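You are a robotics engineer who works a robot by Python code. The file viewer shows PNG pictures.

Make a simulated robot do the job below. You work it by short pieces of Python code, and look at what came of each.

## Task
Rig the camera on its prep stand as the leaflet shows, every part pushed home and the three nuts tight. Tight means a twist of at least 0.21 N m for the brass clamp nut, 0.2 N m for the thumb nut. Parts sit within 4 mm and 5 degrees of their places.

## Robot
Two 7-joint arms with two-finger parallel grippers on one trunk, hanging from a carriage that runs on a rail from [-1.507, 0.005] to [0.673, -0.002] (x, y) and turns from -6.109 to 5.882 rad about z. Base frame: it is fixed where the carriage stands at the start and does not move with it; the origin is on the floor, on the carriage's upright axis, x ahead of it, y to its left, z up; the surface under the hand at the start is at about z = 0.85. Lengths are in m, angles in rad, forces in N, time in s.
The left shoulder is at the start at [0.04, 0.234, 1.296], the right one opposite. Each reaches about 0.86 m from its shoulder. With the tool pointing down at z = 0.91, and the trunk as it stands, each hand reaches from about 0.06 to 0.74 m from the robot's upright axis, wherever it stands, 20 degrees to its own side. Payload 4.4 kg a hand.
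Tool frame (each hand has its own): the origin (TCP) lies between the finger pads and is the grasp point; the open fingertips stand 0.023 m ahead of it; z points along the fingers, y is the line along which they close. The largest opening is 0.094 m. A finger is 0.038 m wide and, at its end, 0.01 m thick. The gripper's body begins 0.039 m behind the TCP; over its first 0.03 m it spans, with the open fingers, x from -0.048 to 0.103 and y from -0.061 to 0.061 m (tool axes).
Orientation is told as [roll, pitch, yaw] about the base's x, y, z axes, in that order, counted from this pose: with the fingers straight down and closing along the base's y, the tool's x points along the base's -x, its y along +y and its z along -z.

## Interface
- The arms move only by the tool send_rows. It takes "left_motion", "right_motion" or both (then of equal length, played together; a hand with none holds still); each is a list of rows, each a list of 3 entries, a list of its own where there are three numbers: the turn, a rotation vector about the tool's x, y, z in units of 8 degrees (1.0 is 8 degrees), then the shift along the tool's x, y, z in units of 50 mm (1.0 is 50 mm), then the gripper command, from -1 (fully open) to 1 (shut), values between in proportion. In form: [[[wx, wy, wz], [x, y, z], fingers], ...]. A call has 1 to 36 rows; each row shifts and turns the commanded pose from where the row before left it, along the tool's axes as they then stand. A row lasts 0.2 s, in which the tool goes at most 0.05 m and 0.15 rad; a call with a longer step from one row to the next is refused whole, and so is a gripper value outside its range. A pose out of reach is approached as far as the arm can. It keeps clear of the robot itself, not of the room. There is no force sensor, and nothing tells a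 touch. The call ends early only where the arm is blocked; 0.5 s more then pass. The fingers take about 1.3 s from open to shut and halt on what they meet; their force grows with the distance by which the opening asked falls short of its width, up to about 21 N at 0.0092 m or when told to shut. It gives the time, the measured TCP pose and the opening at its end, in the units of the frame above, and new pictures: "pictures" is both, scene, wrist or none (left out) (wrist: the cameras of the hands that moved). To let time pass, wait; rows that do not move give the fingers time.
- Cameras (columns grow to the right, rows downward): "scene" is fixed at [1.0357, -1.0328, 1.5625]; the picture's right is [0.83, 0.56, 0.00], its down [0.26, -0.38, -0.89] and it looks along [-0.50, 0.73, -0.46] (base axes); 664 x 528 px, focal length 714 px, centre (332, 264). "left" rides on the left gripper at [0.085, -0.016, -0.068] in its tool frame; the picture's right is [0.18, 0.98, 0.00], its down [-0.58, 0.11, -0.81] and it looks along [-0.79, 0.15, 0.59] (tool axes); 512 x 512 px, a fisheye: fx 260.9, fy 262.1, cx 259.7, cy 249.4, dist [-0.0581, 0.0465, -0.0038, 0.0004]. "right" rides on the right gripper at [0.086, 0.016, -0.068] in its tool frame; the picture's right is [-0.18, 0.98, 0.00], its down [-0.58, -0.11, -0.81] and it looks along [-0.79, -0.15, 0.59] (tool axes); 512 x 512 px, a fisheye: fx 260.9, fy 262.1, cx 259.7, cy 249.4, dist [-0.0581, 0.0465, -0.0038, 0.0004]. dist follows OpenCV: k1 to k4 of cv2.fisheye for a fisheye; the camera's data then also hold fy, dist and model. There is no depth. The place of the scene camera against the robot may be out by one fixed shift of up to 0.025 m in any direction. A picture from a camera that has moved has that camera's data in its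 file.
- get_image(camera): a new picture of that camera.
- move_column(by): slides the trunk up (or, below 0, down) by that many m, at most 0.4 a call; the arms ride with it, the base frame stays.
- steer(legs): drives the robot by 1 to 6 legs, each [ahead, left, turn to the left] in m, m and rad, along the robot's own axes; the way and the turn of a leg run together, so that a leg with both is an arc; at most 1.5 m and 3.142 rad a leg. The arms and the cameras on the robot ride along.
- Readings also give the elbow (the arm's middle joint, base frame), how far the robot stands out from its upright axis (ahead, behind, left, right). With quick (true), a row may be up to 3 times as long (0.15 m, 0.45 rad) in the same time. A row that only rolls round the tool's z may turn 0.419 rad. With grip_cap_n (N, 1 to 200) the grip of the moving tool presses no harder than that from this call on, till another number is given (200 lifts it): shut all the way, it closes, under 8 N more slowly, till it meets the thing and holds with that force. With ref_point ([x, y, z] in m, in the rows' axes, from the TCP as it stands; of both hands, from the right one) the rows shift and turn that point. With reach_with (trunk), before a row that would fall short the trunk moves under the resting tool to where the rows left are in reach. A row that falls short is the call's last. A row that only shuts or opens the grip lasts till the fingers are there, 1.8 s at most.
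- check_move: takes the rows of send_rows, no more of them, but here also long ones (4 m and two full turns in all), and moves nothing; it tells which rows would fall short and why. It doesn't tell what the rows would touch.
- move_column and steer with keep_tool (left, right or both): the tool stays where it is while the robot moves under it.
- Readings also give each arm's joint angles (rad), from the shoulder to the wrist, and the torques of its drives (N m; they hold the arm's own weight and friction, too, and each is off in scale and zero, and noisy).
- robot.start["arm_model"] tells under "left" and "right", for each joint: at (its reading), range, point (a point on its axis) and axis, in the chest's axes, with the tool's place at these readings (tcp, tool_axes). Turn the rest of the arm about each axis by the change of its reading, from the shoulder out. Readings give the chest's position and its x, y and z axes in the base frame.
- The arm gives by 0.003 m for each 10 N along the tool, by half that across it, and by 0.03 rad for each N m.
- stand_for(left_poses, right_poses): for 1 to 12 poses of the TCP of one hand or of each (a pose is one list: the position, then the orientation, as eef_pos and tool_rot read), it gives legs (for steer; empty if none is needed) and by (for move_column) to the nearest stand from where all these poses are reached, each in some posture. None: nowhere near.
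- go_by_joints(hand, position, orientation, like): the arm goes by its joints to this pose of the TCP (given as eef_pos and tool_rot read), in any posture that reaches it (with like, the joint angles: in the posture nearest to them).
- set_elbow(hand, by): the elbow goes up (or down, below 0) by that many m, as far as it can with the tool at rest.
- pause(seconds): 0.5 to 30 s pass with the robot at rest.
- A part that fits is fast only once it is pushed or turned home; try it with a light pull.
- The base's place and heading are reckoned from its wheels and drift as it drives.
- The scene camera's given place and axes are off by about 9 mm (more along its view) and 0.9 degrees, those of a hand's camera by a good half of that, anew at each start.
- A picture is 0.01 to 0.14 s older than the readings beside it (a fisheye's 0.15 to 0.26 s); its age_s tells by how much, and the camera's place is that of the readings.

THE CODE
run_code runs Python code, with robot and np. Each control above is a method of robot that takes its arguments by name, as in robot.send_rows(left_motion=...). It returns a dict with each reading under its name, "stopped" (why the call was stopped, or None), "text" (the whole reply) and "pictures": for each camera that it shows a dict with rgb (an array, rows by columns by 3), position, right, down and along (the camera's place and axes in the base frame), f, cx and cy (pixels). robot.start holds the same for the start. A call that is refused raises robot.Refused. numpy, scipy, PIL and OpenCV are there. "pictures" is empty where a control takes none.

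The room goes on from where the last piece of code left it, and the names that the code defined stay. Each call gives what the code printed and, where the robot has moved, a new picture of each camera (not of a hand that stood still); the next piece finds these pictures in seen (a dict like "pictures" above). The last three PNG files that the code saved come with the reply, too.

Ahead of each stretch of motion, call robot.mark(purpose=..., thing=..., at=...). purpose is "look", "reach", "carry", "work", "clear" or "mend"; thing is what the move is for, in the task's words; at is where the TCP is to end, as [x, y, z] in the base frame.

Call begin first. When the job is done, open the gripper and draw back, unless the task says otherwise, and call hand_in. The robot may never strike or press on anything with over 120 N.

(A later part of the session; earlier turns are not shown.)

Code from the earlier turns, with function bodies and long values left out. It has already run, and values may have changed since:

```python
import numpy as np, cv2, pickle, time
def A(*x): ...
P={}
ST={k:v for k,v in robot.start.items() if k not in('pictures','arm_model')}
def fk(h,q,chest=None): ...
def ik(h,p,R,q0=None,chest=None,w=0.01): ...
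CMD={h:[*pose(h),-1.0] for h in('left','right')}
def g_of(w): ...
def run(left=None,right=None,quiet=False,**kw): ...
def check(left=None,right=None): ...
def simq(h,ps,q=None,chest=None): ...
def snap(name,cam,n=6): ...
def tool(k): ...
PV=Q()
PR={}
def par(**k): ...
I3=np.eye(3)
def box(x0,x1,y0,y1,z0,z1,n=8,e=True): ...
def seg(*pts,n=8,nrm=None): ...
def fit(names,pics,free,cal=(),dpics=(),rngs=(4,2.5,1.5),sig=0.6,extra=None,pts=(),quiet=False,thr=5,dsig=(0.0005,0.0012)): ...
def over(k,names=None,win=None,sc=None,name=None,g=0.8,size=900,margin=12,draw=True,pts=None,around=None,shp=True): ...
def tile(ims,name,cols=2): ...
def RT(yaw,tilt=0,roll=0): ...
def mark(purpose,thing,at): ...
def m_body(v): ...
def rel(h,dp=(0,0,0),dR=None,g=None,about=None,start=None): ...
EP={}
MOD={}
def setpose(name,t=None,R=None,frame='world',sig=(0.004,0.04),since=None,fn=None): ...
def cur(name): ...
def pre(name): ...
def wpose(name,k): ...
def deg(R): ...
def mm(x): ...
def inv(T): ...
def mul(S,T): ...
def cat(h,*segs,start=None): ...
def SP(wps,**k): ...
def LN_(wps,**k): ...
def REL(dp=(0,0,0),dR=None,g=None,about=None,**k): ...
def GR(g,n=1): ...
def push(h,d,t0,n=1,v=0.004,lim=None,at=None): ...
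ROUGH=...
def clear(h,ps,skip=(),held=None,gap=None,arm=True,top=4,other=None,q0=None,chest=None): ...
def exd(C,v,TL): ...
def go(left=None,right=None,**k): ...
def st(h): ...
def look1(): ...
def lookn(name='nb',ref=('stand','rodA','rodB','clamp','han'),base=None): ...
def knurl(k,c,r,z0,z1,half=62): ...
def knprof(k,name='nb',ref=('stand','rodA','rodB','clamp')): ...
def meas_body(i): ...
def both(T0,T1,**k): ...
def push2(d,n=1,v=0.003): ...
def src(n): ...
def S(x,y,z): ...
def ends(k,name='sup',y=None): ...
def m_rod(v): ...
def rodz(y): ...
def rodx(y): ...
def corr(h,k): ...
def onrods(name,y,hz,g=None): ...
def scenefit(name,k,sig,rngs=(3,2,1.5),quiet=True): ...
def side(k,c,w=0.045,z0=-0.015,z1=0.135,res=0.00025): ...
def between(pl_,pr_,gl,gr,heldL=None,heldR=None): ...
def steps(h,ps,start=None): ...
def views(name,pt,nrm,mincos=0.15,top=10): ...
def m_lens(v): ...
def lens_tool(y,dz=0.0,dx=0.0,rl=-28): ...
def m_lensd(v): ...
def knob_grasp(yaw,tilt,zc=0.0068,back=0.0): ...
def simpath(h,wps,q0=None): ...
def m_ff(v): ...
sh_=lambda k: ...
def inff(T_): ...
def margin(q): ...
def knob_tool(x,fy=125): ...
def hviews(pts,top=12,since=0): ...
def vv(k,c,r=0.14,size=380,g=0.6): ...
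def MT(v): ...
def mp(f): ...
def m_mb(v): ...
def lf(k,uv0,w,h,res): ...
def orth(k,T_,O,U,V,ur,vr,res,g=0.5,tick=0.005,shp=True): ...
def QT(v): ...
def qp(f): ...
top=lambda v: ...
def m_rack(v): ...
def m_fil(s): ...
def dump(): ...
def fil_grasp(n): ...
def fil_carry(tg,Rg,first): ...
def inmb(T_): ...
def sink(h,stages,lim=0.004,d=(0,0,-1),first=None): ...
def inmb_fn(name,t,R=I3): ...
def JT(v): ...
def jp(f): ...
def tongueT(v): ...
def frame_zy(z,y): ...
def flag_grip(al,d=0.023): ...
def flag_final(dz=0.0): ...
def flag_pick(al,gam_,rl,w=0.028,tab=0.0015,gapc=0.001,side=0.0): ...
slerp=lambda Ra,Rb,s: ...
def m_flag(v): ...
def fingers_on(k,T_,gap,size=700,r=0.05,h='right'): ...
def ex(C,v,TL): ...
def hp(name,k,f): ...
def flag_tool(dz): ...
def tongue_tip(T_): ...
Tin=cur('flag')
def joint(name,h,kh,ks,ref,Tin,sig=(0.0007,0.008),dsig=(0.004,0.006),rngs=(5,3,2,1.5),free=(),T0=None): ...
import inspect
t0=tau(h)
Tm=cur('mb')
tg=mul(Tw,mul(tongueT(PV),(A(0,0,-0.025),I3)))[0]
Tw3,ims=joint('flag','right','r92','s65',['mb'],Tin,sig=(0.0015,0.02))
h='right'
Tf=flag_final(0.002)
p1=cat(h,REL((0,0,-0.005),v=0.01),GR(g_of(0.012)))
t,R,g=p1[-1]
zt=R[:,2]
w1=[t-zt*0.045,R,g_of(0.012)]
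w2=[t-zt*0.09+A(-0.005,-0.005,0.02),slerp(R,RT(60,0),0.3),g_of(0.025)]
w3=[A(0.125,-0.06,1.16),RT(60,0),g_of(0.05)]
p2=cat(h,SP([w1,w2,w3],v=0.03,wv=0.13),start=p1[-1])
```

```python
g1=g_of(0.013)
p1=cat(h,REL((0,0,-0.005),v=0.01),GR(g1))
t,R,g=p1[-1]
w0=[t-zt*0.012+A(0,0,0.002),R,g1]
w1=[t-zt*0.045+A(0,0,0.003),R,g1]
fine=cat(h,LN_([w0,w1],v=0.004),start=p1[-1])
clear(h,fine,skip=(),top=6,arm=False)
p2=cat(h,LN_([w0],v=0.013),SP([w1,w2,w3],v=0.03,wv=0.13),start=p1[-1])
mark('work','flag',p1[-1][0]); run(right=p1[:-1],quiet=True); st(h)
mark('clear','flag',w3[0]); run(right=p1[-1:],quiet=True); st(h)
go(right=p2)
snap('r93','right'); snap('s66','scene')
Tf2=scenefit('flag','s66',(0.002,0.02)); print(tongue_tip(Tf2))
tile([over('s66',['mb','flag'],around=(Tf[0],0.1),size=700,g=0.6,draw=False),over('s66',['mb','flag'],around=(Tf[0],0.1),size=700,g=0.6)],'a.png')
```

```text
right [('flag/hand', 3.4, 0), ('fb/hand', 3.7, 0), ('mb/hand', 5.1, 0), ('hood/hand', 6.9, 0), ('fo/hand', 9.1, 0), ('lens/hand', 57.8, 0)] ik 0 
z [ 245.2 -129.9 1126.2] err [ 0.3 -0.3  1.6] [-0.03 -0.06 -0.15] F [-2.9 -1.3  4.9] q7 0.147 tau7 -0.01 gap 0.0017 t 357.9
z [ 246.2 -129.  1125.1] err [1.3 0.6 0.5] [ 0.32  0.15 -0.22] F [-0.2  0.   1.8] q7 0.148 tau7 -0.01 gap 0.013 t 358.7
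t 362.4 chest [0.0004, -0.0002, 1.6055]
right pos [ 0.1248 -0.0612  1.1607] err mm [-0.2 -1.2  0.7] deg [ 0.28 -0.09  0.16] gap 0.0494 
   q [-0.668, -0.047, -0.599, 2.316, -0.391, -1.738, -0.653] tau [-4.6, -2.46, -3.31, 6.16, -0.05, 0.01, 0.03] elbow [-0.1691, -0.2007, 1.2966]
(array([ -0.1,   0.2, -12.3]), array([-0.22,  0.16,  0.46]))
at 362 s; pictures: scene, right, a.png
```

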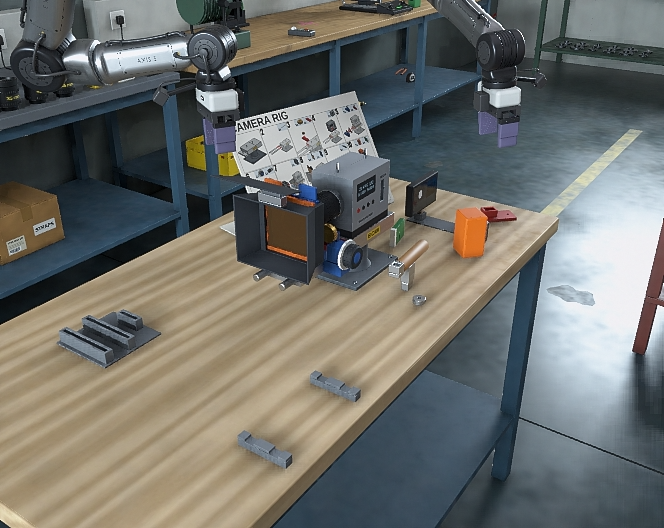

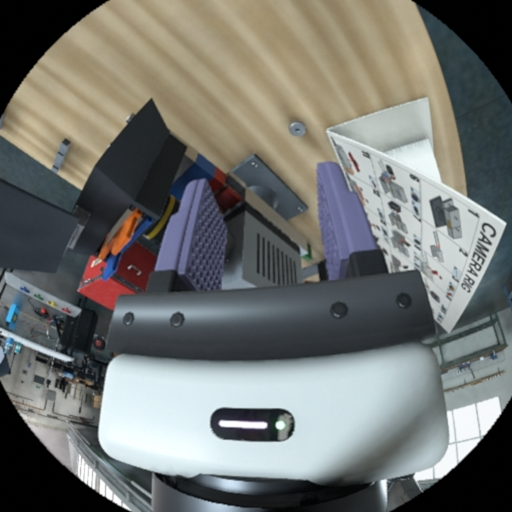

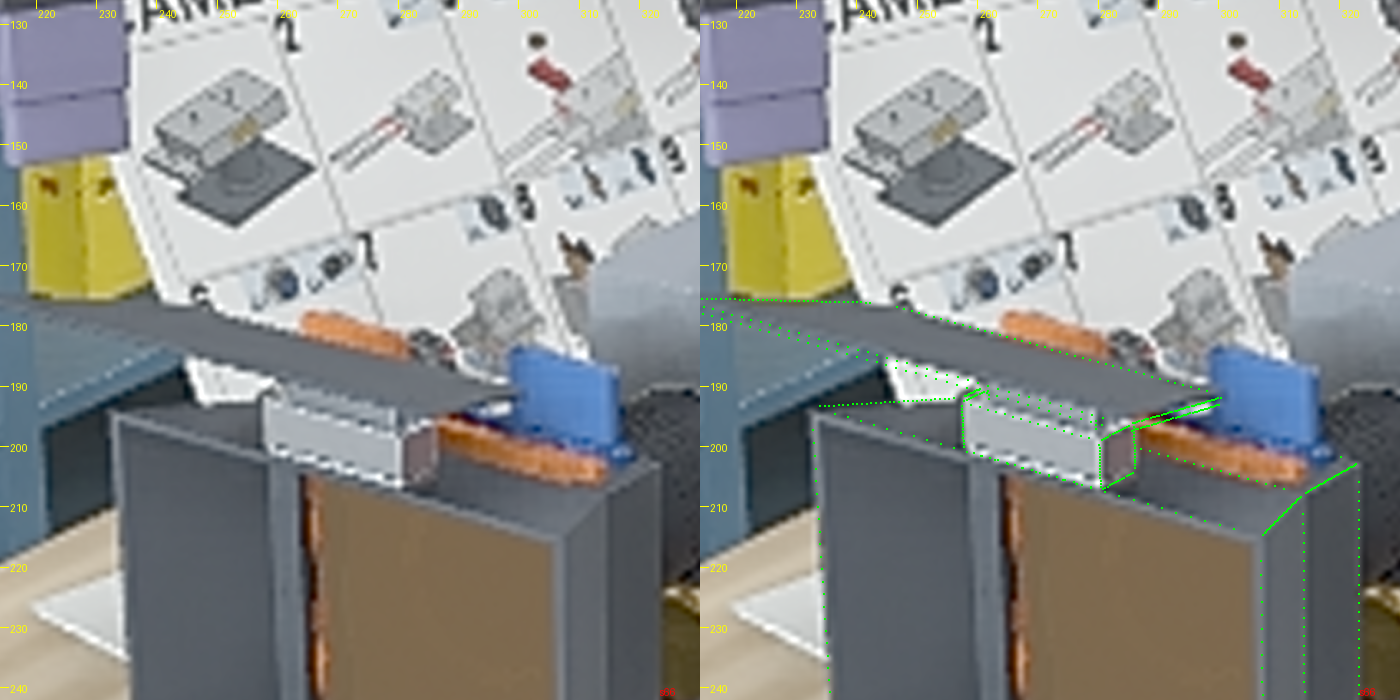

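```python
setpose('flag',*Tf2,sig=(0.001,0.01))
snap('l50','left')
dump()
Tb=cur('bat')
print({k:round(v*1000,1) for k,v in vars(PV).items() if k[:2] in('b_','c_','d_','p_','h_','n_')} if not isinstance(PV,dict) else {k:round(v*1000,1) for k,v in PV.items() if k[:2] in('b_','c_','d_','p_','h_','n_')})
ims=[vv(k,Tb[0]+A(0,0,0.05),0.075,size=450) for k in ('l47','l48','l49','l50','s66','l42')]
tile(ims,'a.png',3)
```

```text
{'c_w': 48.1, 'c_l': 70.1, 'c_h': 124.2, 'c_sole': 15.5, 'c_mr': 29.9, 'c_ml': 11.7, 'c_mz': 66.5, 'c_s1': -51.5, 'c_s2': 51.7, 'c_sh': 21.0, 'c_sr': 3.0, 'c_ky': 43.3, 'c_kz': 66.7, 'c_kw': 6.2, 'c_kh': 22.7, 'c_br': 19.3, 'b_w': 28.1, 'b_d': 24.5, 'b_h': 96.0, 'b_pw': 16.0, 'b_pd': 6.0, 'b_p0': 20.0, 'b_p1': 80.0, 'h_z': 67.8, 'h_r': 13.0, 'h_y0': -43.0, 'h_y1': 76.3, 'h_sy': -54.8, 'h_sw': 11.8, 'h_s0': 57.8, 'h_s1': 81.3, 'h_hw': 5.7, 'h_pw': 8.9, 'h_pl': 14.7, 'h_fw': 6.8, 'h_fl': 9.2, 'h_fh': 17.5, 'd_l': 35.7, 'd_w': 5.4, 'd_h': 42.0, 'd_c': 10.6, 'd_cw': 6.5, 'd_ch': -0.5, 'p_l': 65.6, 'p_w': 23.3, 'p_h': 7.1, 'p_sw': 12.3, 'p_sl': 16.4, 'p_sh': 23.9, 'p_hw': 5.5, 'p_hl': 11.0, 'p_hr': 3.2}
at 362 s; pictures: a.png
```

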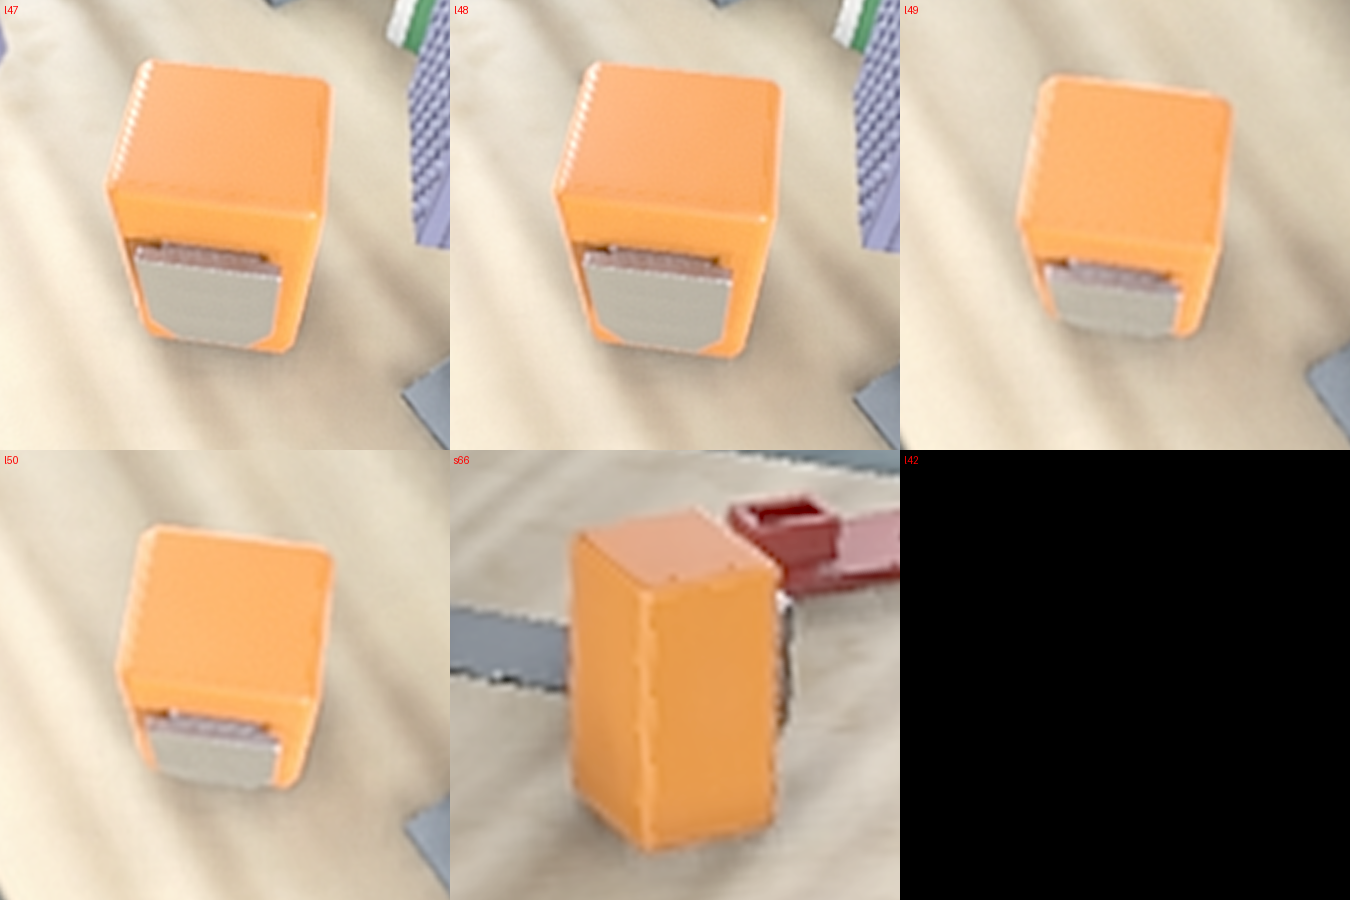

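```python
a=views('bat',(0,-0.03,0.05),(0,-1,0),top=8)
b=views('bat',(0,-0.03,0.05),(1,0,0),top=5)
c=views('bat',(0,-0.03,0.05),(-1,0,0),top=5)
d=views('body',(0,0.075,0.06),(0,1,0),mincos=0.05,top=16)
ims=[vv(k,mul(wpose('body',k),(A(0,0.075,0.06),I3))[0],0.08,size=380) for k in d[:12]]
tile(ims,'a.png',4)
ims=[vv(k,Tb[0]+A(0,0,0.05),0.075,size=380) for k in list(dict.fromkeys(a+b+c))[:12]]
tile(ims,'b.png',4)
```

```text
[(0.76, 'l47', 0.4), (0.78, 'l48', 0.41), (1.2, 'l49', 0.26), (1.2, 'l50', 0.26)]
[]
[(0.66, 'l44', 0.28), (0.86, 'l43', 0.21), (1.75, 'l27', 0.34), (1.76, 'l26', 0.34), (1.79, 't11', 0.32)]
[(0.6, 'l42', 0.49), (0.6, 'l6', 0.48), (0.6, 'lb0', 0.49), (0.6, 'lb2', 0.5), (0.6, 'lb3', 0.5), (0.6, 'lb4', 0.5), (0.6, 'lb5', 0.5), (0.61, 'l8', 0.47), (0.61, 'lb1', 0.49), (0.72, 'l41', 0.42), (0.74, 'l5', 0.46), (1.01, 't5', 0.12), (1.01, 't6', 0.09), (1.01, 't7', 0.06), (1.02, 't0', 0.23), (1.02, 't1', 0.21)]
at 362 s; pictures: a.png, b.png
```

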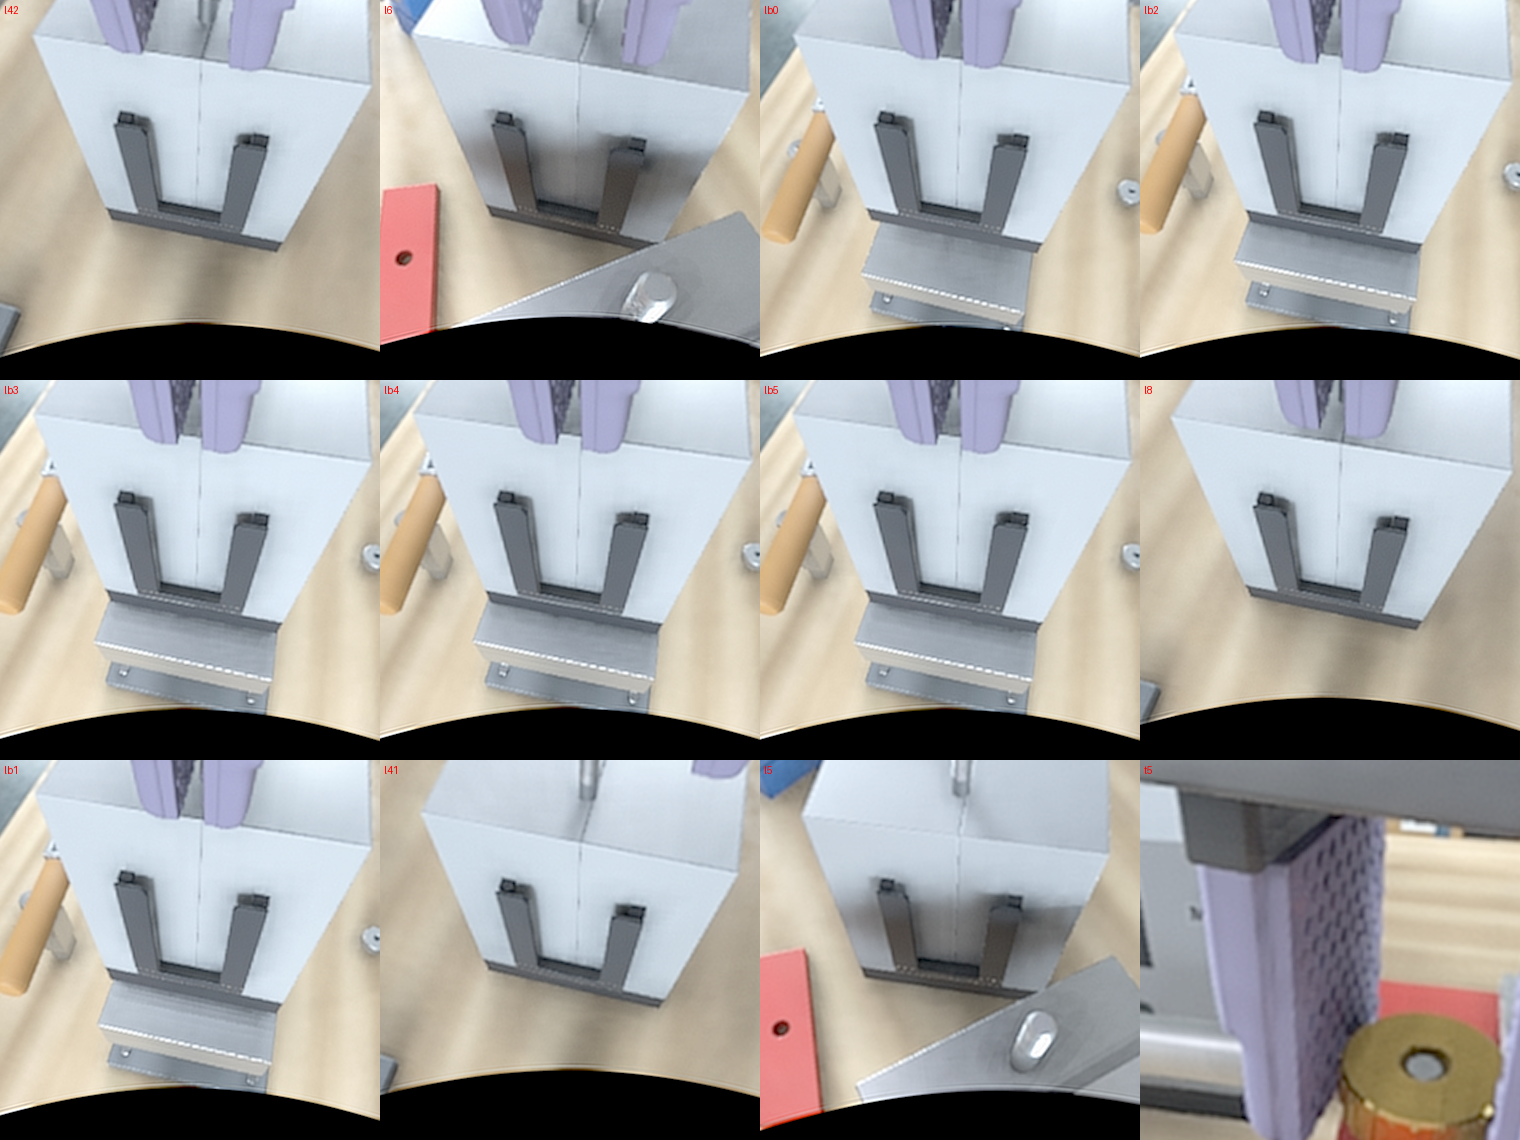

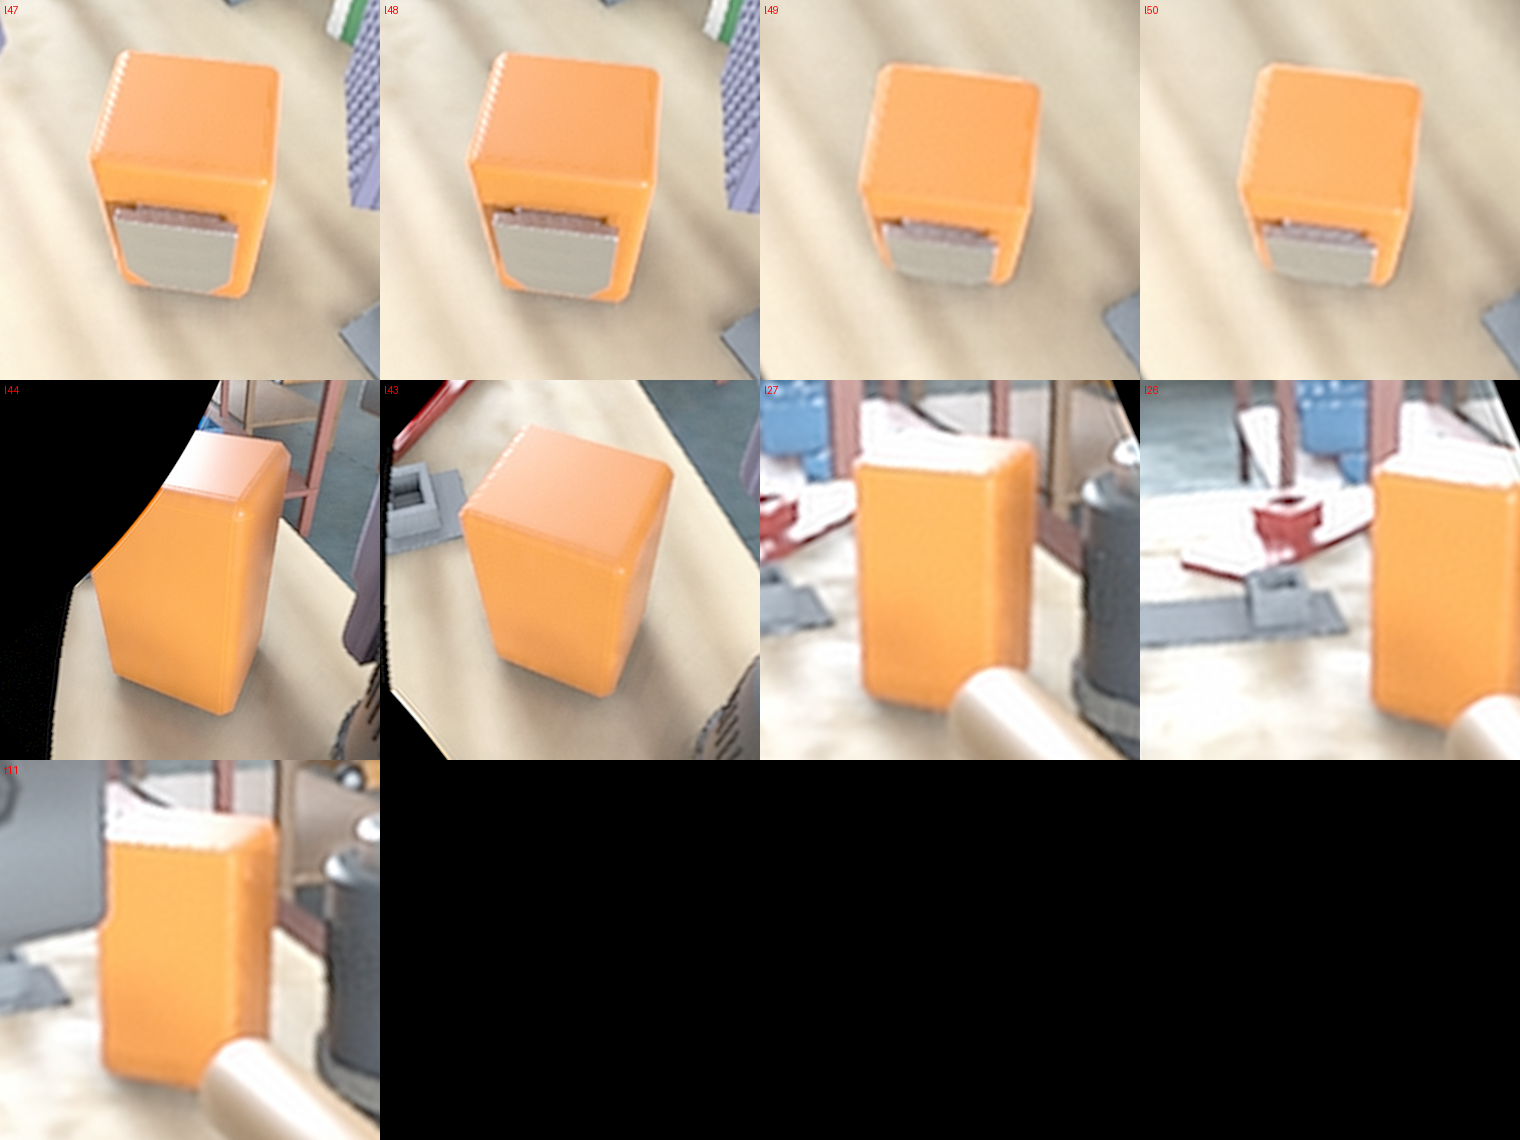

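```python
def ob(k,y,res=0.00014): return orth(k,wpose('body',k),(0,y,0),(-1,0,0),(0,0,-1),(-0.04,0.04),(-0.1,0.0),res)
tile([ob('lb3',0.0701),ob('lb3',0.078),ob('l41',0.0701),ob('l41',0.078)],'a.png',4)
def obt(k,y,res=0.00014): return orth(k,Tb,(0,y,0),(1,0,0),(0,0,-1),(-0.035,0.035),(-0.1,0.0),res,g=1.0)
tile([obt('l47',-0.0245),obt('l47',-0.032),obt('l50',-0.032)],'b.png',3)
tile([vv('lb3',mul(wpose('body','lb3'),(A(s*0.02,0.074,0.075),I3))[0],0.018,size=600) for s in(1,-1)],'c.png')
```

```text
at 362 s; pictures: b.png, c.png
```

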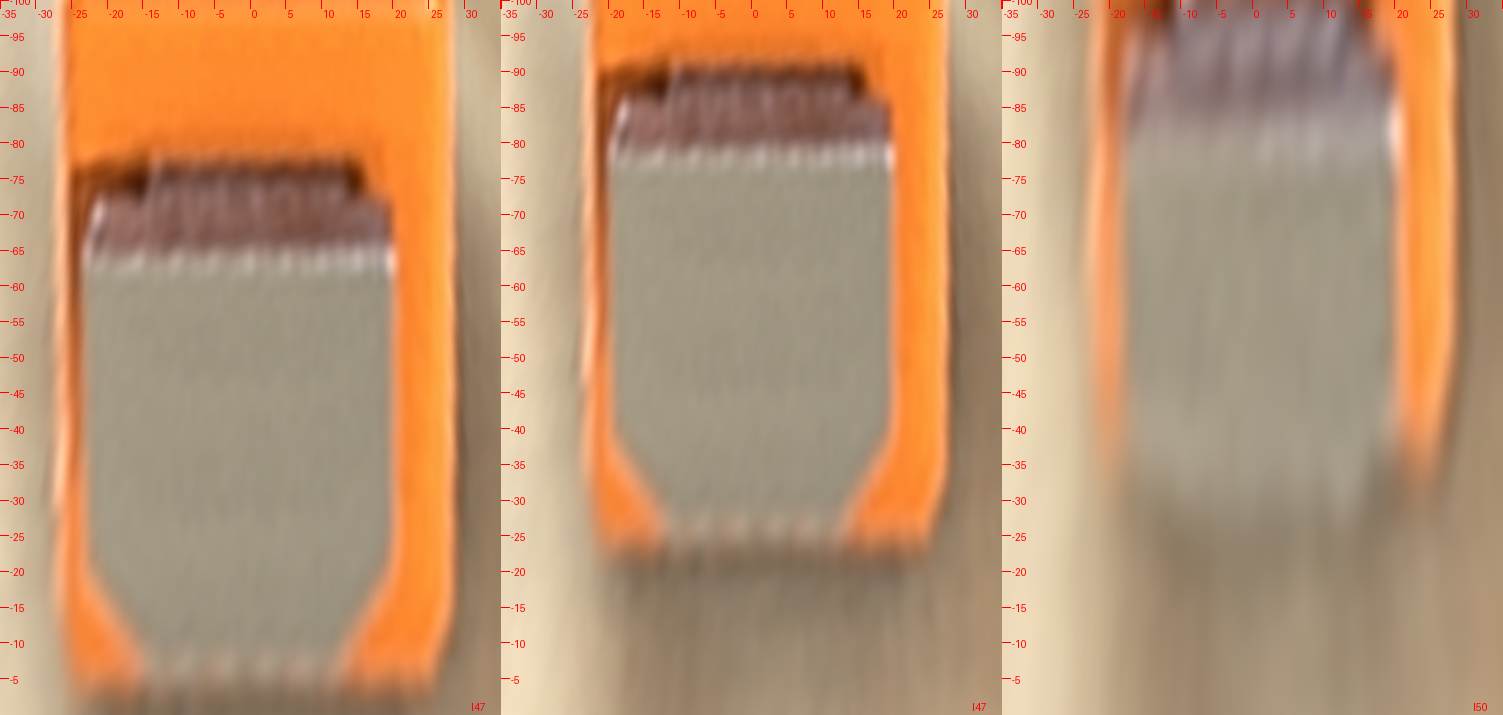

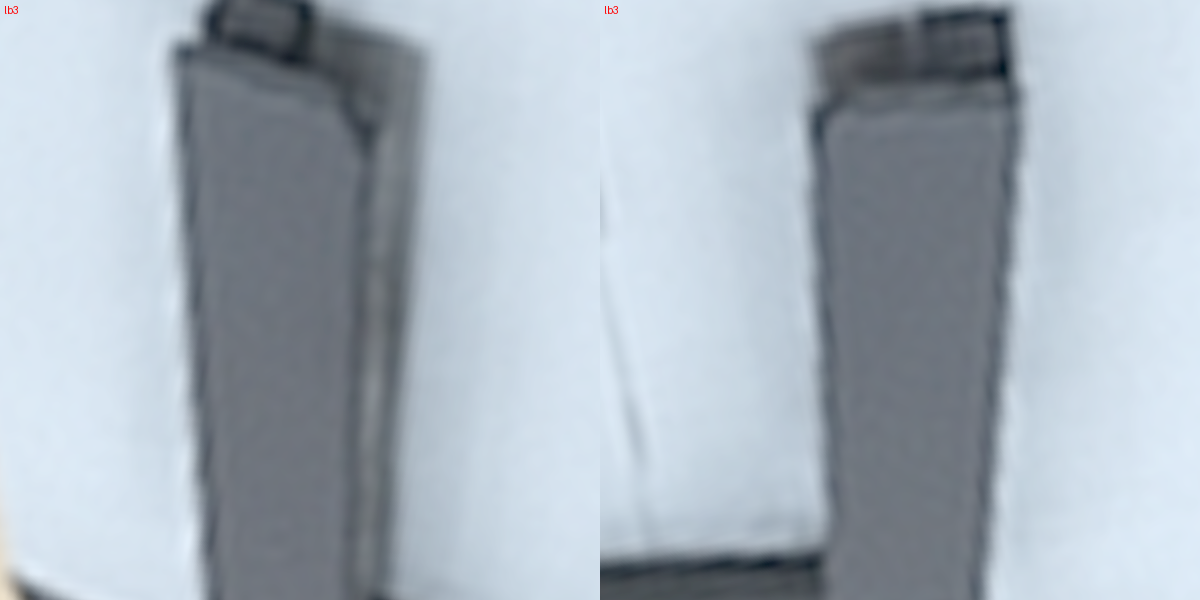

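```python
tile([ob('lb3',0.0701,0.0002),ob('lb3',0.078,0.0002),ob('l41',0.0701,0.0002),ob('l41',0.078,0.0002)],'c.png',4)
views('body',(0.025,0.075,0.06),(1,0,0),mincos=0.3,top=8); views('body',(-0.025,0.075,0.06),(-1,0,0),mincos=0.3,top=8)
```

```text
[(0.63, 'r22', 0.6), (0.67, 'r21', 0.57), (0.69, 'r11', 0.39), (0.7, 'r12', 0.38), (0.72, 'r20', 0.53), (0.73, 'l24', 0.61), (0.73, 'l28', 0.62), (0.73, 'l40', 0.64)]
[(2.2, 'r85', 0.5), (2.24, 'r84', 0.49), (2.25, 'r83', 0.49), (2.41, 'r82', 0.5)]
at 362 s; pictures: c.png
```

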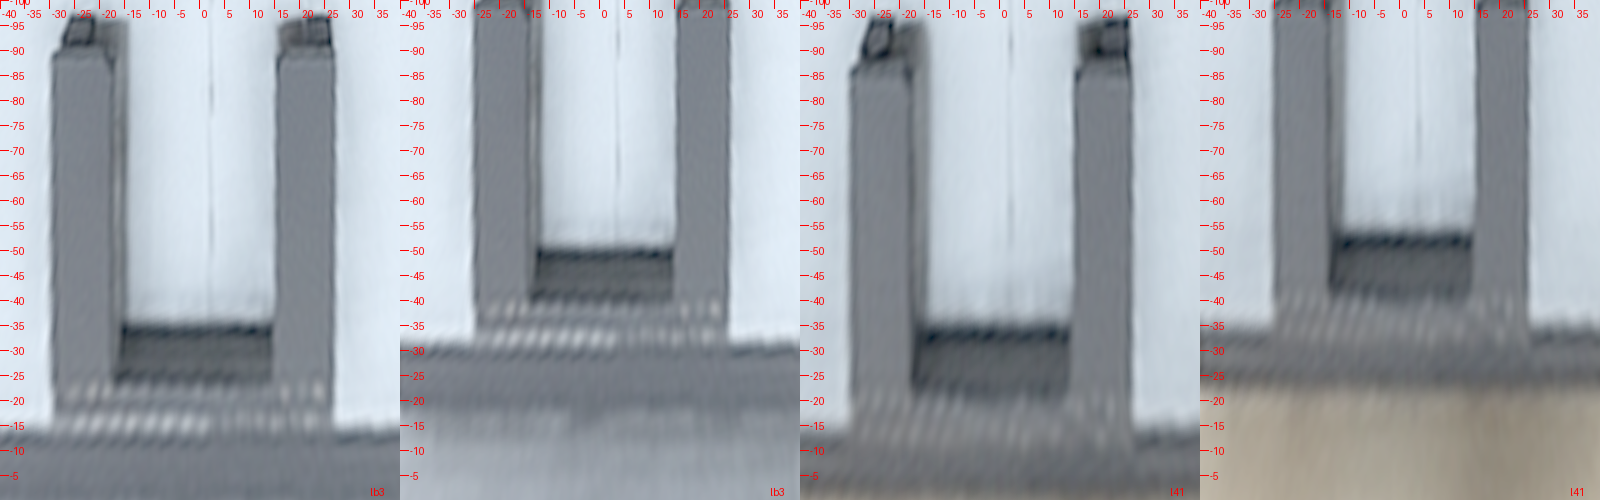

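```python
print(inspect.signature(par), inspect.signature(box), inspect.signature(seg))
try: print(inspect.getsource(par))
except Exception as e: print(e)
print({k:PR[k] for k in ['b_w','b_pw','c_w']})
def os_(k): return orth(k,wpose('body',k),(0.0255,0,0),(0,1,0),(0,0,-1),(0.05,0.1),(-0.13,0.0),0.0002)
tile([os_(k) for k in['r22','r21','r11','r12','l24','l40']],'a.png',6)
```

```text
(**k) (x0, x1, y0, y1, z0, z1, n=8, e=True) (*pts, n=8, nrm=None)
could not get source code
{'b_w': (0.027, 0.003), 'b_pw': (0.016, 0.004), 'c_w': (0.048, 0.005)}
at 362 s; pictures: a.png
```

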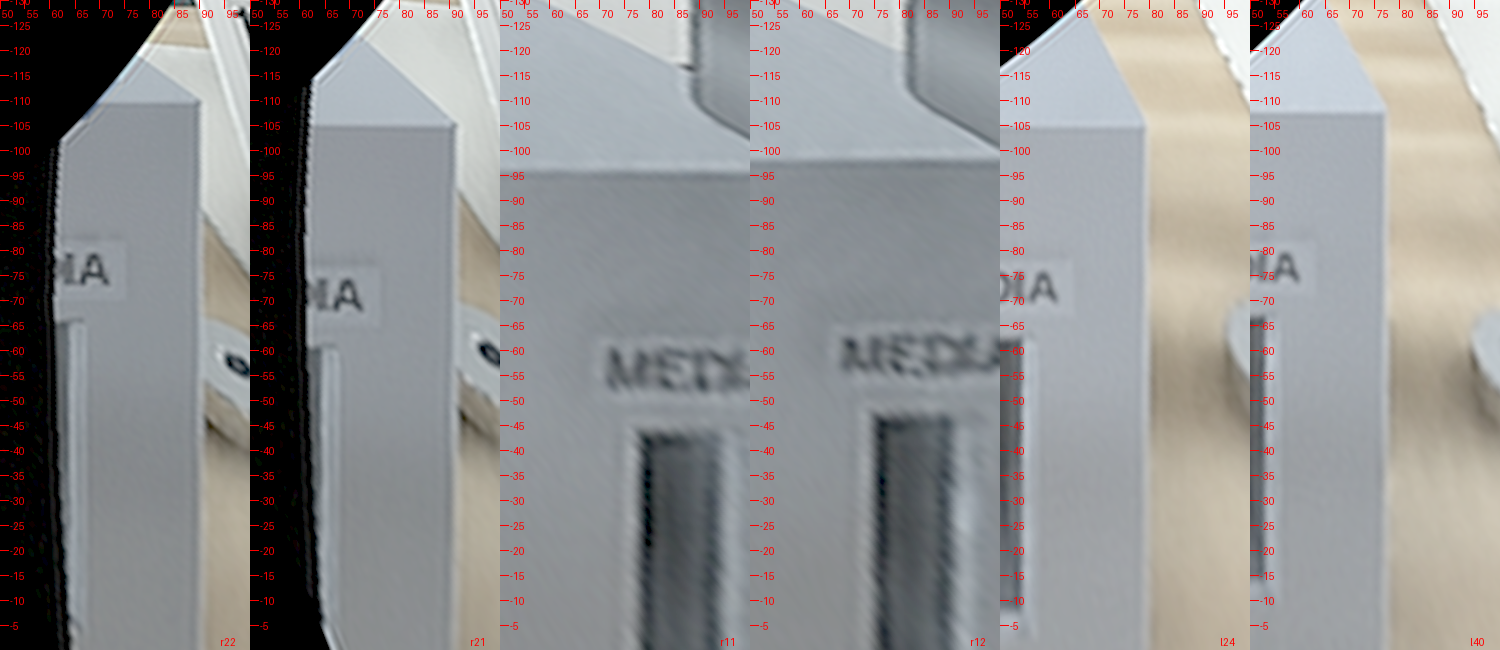

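```python
par(v_xo=(0.0255,0.002),v_xi=(0.0205,0.001),v_xl=(0.015,0.001),v_y0=(0.0746,0.001),v_y1=(0.0768,0.002),v_z1=(0.098,0.004),v_z0=(0.0355,0.003),v_zb=(0.030,0.003))
par(b_qw=(0.020,0.001),b_q1=(0.0068,0.0015),b_q0=(0.0028,0.001),b_z1=(0.077,0.004),b_z0=(0.025,0.004),b_zt=(0.036,0.004),b_tw=(0.012,0.002),b_nw=(0.0145,0.001))
_mb0=m_body
def m_body2(v):
    L=_mb0(v)
    for s in(-1,1):
        a,b=sorted((s*v.v_xi,s*v.v_xo)); L.append(box(a,b,v.c_l-0.001,v.v_y0+0.0002,v.v_z0,v.v_z1,e=False))
        a,b=sorted((s*v.v_xl,s*v.v_xo)); L.append(box(a,b,v.v_y0,v.v_y1,v.v_z0,v.v_z1,e=False))
        y=v.v_y1+1e-4; N=A(0,1,0)
        L+=[seg((s*v.v_xo,y,v.v_z0+0.006),(s*v.v_xo,y,v.v_z1-0.002),n=10,nrm=N),seg((s*v.v_xl,y,v.v_z0+0.006),(s*v.v_xl,y,v.v_z1-0.006),n=10,nrm=N),seg((s*v.v_xi,v.c_l+1e-4,v.v_z1+1e-4),(s*v.v_xo,v.c_l+1e-4,v.v_z1+1e-4),n=4,nrm=N)]
    L+=[box(-v.v_xo,v.v_xo,v.c_l-0.001,v.v_y1,v.v_zb,v.v_z0,e=False),seg((-0.012,v.c_l+1e-4,v.v_z0+1e-4),(0.012,v.c_l+1e-4,v.v_z0+1e-4),n=8,nrm=A(0,1,0))]
    return L
MOD['body']=m_body2
def m_bat2(v):
    y=-v.b_d-v.b_q1-1e-4; N=A(0,-1,0)
    L=[box(-v.b_w,v.b_w,-v.b_d,v.b_d,0,v.b_h,n=10),box(-v.b_qw,v.b_qw,-v.b_d-v.b_q1,-v.b_d-v.b_q0,v.b_zt,v.b_z1,e=False),box(-v.b_tw,v.b_tw,-v.b_d-v.b_q1,-v.b_d+0.001,v.b_z0,v.b_z1,e=False)]
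    for s in(-1,1): L+=[seg((s*v.b_qw,y,v.b_zt),(s*v.b_qw,y,v.b_z1),n=10,nrm=N),seg((s*v.b_qw,y,v.b_zt),(s*v.b_tw,y,v.b_z0),n=5,nrm=N)]
    L+=[seg((-v.b_qw,y,v.b_z1),(v.b_qw,y,v.b_z1),n=10,nrm=N),seg((-v.b_tw,y,v.b_z0),(v.b_tw,y,v.b_z0),n=6,nrm=N),seg((-0.012,-v.b_d-1e-4,v.b_z1+1e-4),(0.012,-v.b_d-1e-4,v.b_z1+1e-4),n=6,nrm=N)]
    return L
MOD['bat']=m_bat2
print(EP['bat'][-1].keys(), pre('bat') if callable(pre) else pre)
fit(['body'],['lb3','l41','l5','l42'],['v_xo','v_xl','v_y1','v_z1','v_z0'],dpics=['lb3','l41','l5','l42'],rngs=(4,2.5,1.5))
fit(['bat'],['l47','l48','l49','l50','l43','s66','s34'],[pre('bat'),'b_'],dpics=['l47','l48','l49','l50','l43'],rngs=(4,2.5,1.5))
Tb=cur('bat'); print(mm(Tb[0]),deg(Tb[1]))
tile([over('lb3',['body'],around=(mul(wpose('body','lb3'),(A(0,0.075,0.07),I3))[0],0.06),size=600),over('l47',['bat'],size=600),over('l50',['bat'],size=600),over('s66',['bat'],size=600)],'a.png')
```

```text
Traceback (most recent call last):
  File "code220", line 21, in <module>
    print(EP['bat'][-1].keys(), pre('bat') if callable(pre) else pre)
                                ~~~^^^^^^^
KeyError: 'pre'
at 362 s; pictures: none, as the robot has not moved
```

```python
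print([k for k in PR if k.startswith('ba')])
fit(['body'],['lb3','l41','l5','l42'],['v_xo','v_xl','v_y1','v_z1','v_z0'],dpics=['lb3','l41','l5','l42'],rngs=(4,2.5,1.5))
fit(['bat'],['l47','l48','l49','l50','l43','s66','s34'],['bax','bay','baa','b_w','b_d','b_h','b_q','b_z','b_tw'],dpics=['l47','l48','l49','l50','l43'],rngs=(4,2.5,1.5))
Tb=cur('bat'); print(mm(Tb[0]),deg(Tb[1]))
tile([over('lb3',['body'],around=(mul(wpose('body','lb3'),(A(0,0.075,0.07),I3))[0],0.06),size=600),over('l47',['bat'],size=600),over('l50',['bat'],size=600),over('s66',['bat'],size=600)],'a.png')
```

```text
['bax', 'bay', 'baa']
v_xo=26.0(0.1) v_xl=14.9(0.1) v_y1=77.2(0.3) v_z1=97.2(0.1) v_z0=36.4(0.2)
lb3 [ 0.4  0.5  0.7  0.  -0.3 -0.5]; l41 [-0.2 -0.2  1.1  0.5  0.6  1.2]; l5 [-0.2  1.9  1.6  1.4  0.2 -0.2]; l42 [0.  0.4 0.5 0.9 0.1 0.4]; n {'lb3': 125, 'l41': 153, 'l5': 152, 'l42': 132} rms 0.47
bax=480.1(0.2) bay=343.6(0.2) baa=2423.6(2.8) b_w=27.8(0.1) b_d=24.4(0.1) b_h=96.4(0.3) b_tw=12.6(0.6)
l47 [-0.6  0.3 -0.   0.3  0.1 -0.1]; l48 [ 0.4 -0.   0.1 -0.1 -0.4 -0. ]; l49 [ 0.7  0.1 -0.3  0.2 -0.9  0.1]; l50 [ 0.5  0.1 -0.2  0.1 -0.7 -0.1]; l43 [-0.3  0.5  0.1  0.6  0.3  0.1]; n {'l47': 112, 'l48': 111, 'l49': 90, 'l50': 91, 'l43': 77, 's66': 78, 's34': 78} rms 0.5
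[480.1 343.6 851.5] [  0.     0.   138.86]
at 362 s; pictures: a.png
```

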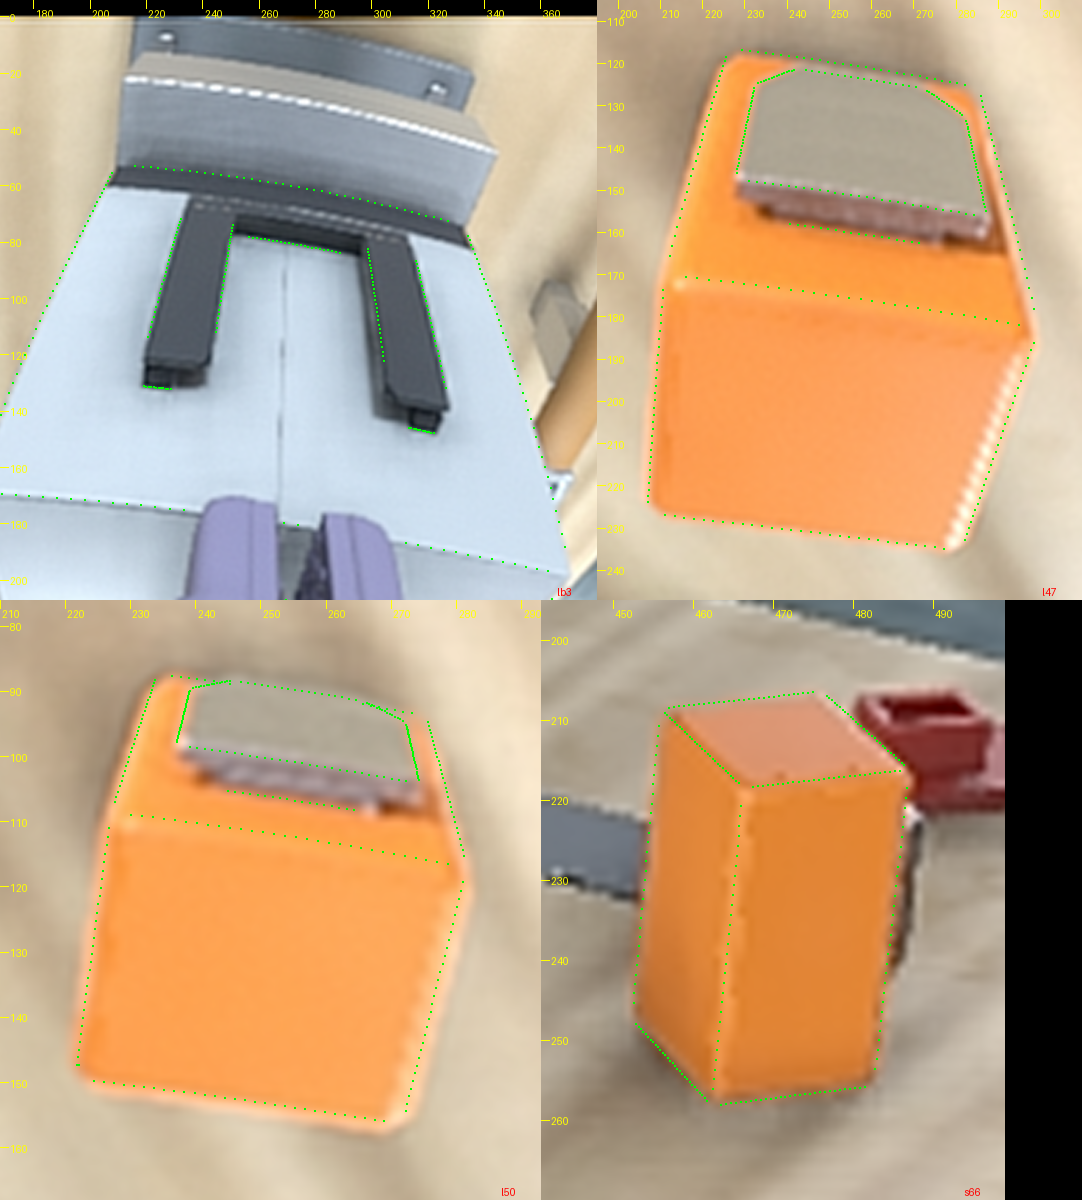

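```python
fit(['bat'],['l47','l48','l49','l50','l43','s66','s34'],['bax','bay','baa','b_qw','b_q1','b_z1','b_z0','b_zt','b_tw'],dpics=['l47','l48','l49','l50','l43'],rngs=(2.5,1.5))
Tb=cur('bat'); TB=cur('body'); h='left'
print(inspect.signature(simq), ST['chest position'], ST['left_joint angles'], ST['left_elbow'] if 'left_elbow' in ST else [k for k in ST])
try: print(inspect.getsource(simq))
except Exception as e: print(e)
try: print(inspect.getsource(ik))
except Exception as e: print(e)
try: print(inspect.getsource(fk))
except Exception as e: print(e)
print([j['range'] for j in robot.start['arm_model']['left']['joints']] if 'joints' in robot.start['arm_model']['left'] else robot.start['arm_model']['left'].keys())
```

```text
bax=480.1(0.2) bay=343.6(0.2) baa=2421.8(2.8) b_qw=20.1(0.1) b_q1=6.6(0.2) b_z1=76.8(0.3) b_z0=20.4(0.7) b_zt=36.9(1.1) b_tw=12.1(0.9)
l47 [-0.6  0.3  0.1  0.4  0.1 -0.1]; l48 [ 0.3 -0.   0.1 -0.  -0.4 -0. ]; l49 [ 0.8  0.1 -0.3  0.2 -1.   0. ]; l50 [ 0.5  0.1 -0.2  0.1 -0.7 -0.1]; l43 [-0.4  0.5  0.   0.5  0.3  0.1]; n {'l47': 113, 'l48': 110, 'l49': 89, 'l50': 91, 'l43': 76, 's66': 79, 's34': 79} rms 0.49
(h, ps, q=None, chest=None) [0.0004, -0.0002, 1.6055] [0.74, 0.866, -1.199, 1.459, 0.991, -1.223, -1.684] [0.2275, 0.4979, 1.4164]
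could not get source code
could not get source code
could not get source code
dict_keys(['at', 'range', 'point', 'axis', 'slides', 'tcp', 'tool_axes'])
at 362 s; pictures: none, as the robot has not moved
```

```python
print(robot.start['arm_model']['left']['range'])
LR=np.array(robot.start['arm_model']['left']['range'])
q0=np.array(ST['left_joint angles'])
o=fk('left',q0); print(type(o),[np.shape(x) for x in o])
o=simq('left',[CMD['left']]); print(o)
import dis
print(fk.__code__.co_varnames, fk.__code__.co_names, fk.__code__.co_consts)
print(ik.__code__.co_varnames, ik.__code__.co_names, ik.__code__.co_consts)
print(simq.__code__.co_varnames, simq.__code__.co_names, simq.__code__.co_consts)
```

```text
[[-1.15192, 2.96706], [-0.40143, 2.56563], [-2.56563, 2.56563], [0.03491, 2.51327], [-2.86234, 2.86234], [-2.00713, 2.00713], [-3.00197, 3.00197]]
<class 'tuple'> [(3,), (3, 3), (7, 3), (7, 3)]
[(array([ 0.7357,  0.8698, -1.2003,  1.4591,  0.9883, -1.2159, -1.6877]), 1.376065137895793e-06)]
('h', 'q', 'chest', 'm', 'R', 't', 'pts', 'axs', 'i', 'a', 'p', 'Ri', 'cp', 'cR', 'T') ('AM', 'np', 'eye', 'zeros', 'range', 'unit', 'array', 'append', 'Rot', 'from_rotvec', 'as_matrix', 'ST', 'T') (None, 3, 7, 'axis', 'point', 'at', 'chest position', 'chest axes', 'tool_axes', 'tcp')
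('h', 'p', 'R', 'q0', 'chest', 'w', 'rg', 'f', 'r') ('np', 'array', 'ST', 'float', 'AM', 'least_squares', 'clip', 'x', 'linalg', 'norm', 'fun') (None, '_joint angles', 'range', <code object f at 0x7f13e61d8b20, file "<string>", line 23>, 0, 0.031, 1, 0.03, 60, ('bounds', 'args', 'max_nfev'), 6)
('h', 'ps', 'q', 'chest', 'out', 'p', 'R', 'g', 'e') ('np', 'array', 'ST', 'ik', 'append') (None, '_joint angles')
at 362 s; pictures: none, as the robot has not moved
```

```python
h='left'
yb=np.degrees(np.arctan2(Tb[1][1,0],Tb[1][0,0])); yB=np.degrees(np.arctan2(TB[1][1,0],TB[1][0,0]))
tp=Tb[0]+A(0,0,0.084); Rp=RT(yb-270,0)
def bat_at(z,dy=0.0,dx=0.0): return mul(TB,(A(dx,PV.c_l+PV.b_q1+PV.b_d+0.0002+dy,z),I3))
Tin_b=mul(inv((tp,Rp)),Tb)
def bt(z,dy=0.0,dx=0.0): return mul(bat_at(z,dy,dx),inv(Tin_b))
for dz in(0,-0.055,-0.11):
    ch=A(0,0,1.6055+dz); s=[CMD[h][0]+A(0,0,dz),CMD[h][1],CMD[h][2]]
    p=cat(h,SP([[tp+A(0,0,0.045),Rp,g_of(0.085)],[tp,Rp,g_of(0.085)]],v=0.03),start=s)
    e=bt(0.095,0.012)
    p2=cat(h,SP([[tp+A(0,0,0.06),Rp,1],[A(0.42,0.30,1.12),RT(-200,0),1],[e[0],e[1],1]],v=0.04,wv=0.14),LN_([[*bt(0.015),1]]),start=p[-1])
    Q=simq(h,p+p2,q0,ch)
    for i in (len(p)-1,len(p)+len(p2)//2,len(p)+len(p2)-4,-1): print(dz,i,np.round(Q[i][0],2),round(Q[i][1],4),mm(fk(h,Q[i][0],ch)[2][3]))
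    clear(h,p+p2,skip=('bat',),gap=0.06,chest=ch,q0=q0)
```

```text
Traceback (most recent call last):
  File "code225", line 12, in <module>
    Q=simq(h,p+p2,q0,ch)
ValueError: too many values to unpack (expected 2)
at 362 s; pictures: none, as the robot has not moved
```

```python
cR0=np.array(ST['chest axes']); print(cR0)
def CH(z,x=0.0): return (A(x,0,z),np.array(ST['chest axes']).T)
print(mm(fk(h,q0,CH(1.6055))[0]),mm(fk(h,q0)[0]))
for dz in(0,-0.055,-0.11):
    ch=CH(1.6055+dz); s=[CMD[h][0]+A(0,0,dz),CMD[h][1],CMD[h][2]]
    p=cat(h,SP([[tp+A(0,0,0.045),Rp,g_of(0.085)],[tp,Rp,g_of(0.085)]],v=0.03),start=s)
    e=bt(0.095,0.012)
    p2=cat(h,SP([[tp+A(0,0,0.06),Rp,1],[A(0.42,0.30,1.12),RT(-200,0),1],[e[0],e[1],1]],v=0.04,wv=0.14),LN_([[*bt(0.015),1]]),start=p[-1])
    QQ=simq(h,p+p2,q0,ch)
    for i in (len(p)-1,len(p)+len(p2)//2,len(p)+len(p2)-4,-1): print(dz,i,np.round(QQ[i][0],2),round(QQ[i][1],4),mm(fk(h,QQ[i][0],ch)[2][3]))
    clear(h,p+p2,skip=('bat',),gap=0.06,chest=ch,q0=q0)
```

```text
[[ 1.     -0.0023 -0.0001]
 [ 0.0023  1.     -0.0001]
 [ 0.0001  0.0001  1.    ]]
[ 505.3  368.1 1134.5] [ 505.7  367.9 1134.5]
0 6 [ 0.6   0.46 -1.21  0.69  1.08 -0.84 -2.04] 0.0001 [ 247.   375.1 1324.8]
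0 18 [ 0.77  0.94 -1.47  1.82  0.95 -1.17 -2.76] 0.0 [ 214.1  517.9 1430.3]
0 25 [ 1.41  0.74 -2.46  2.11  0.78 -0.86 -2.97] 0.0001 [ 323.9  470.5 1534.1]
0 -1 [ 1.22  0.63 -2.43  1.88  0.72 -0.77 -2.94] 0.0 [ 328.5  436.6 1473.8]
left [('body/hand', 6.5, 28), ('mon/hand', 52.2, 6), ('table/hand', 61.5, 6), ('stand/hand', 75.8, 28)] ik 0.0 [ 1.22  0.63 -2.43  1.88  0.72 -0.77 -2.94]
-0.055 4 [ 0.61  0.63 -1.23  1.03  1.02 -0.97 -1.85] 0.0001 [ 234.1  430.3 1294.9]
-0.055 16 [ 0.82  1.   -1.43  1.95  1.   -1.27 -2.74] 0.0 [ 210.8  532.6 1398.1]
-0.055 23 [ 1.57  0.77 -2.51  2.25  0.86 -0.89 -2.97] 0.0001 [ 323.9  479.7 1524.4]
-0.055 -1 [ 1.36  0.67 -2.47  2.05  0.75 -0.83 -2.92] 0.0 [ 335.4  449.6 1461.5]
left [('body/hand', 6.5, 26), ('mon/hand', 52.2, 4), ('table/hand', 61.5, 4), ('stand/hand', 75.8, 26)] ik 0.0 [ 1.36  0.67 -2.47  2.05  0.75 -0.83 -2.92]
-0.11 3 [ 0.64  0.74 -1.22  1.26  1.01 -1.08 -1.75] 0.0 [ 227.1  465.4 1265.2]
-0.11 15 [ 0.87  1.05 -1.36  2.06  1.08 -1.38 -2.72] 0.0 [ 208.1  543.6 1363.4]
-0.11 22 [ 1.73  0.79 -2.54  2.37  0.95 -0.93 -2.97] 0.0115 [ 319.1  485.9 1513.9]
-0.11 -1 [ 1.51  0.7  -2.51  2.19  0.82 -0.87 -2.91] 0.0 [ 337.4  460.3 1450.8]
left [('body/hand', 6.5, 25), ('mon/hand', 52.2, 3), ('table/hand', 61.5, 3), ('stand/hand', 75.8, 25)] ik 0.012 [ 1.51  0.7  -2.51  2.19  0.82 -0.87 -2.91]
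at 362 s; pictures: none, as the robot has not moved
```

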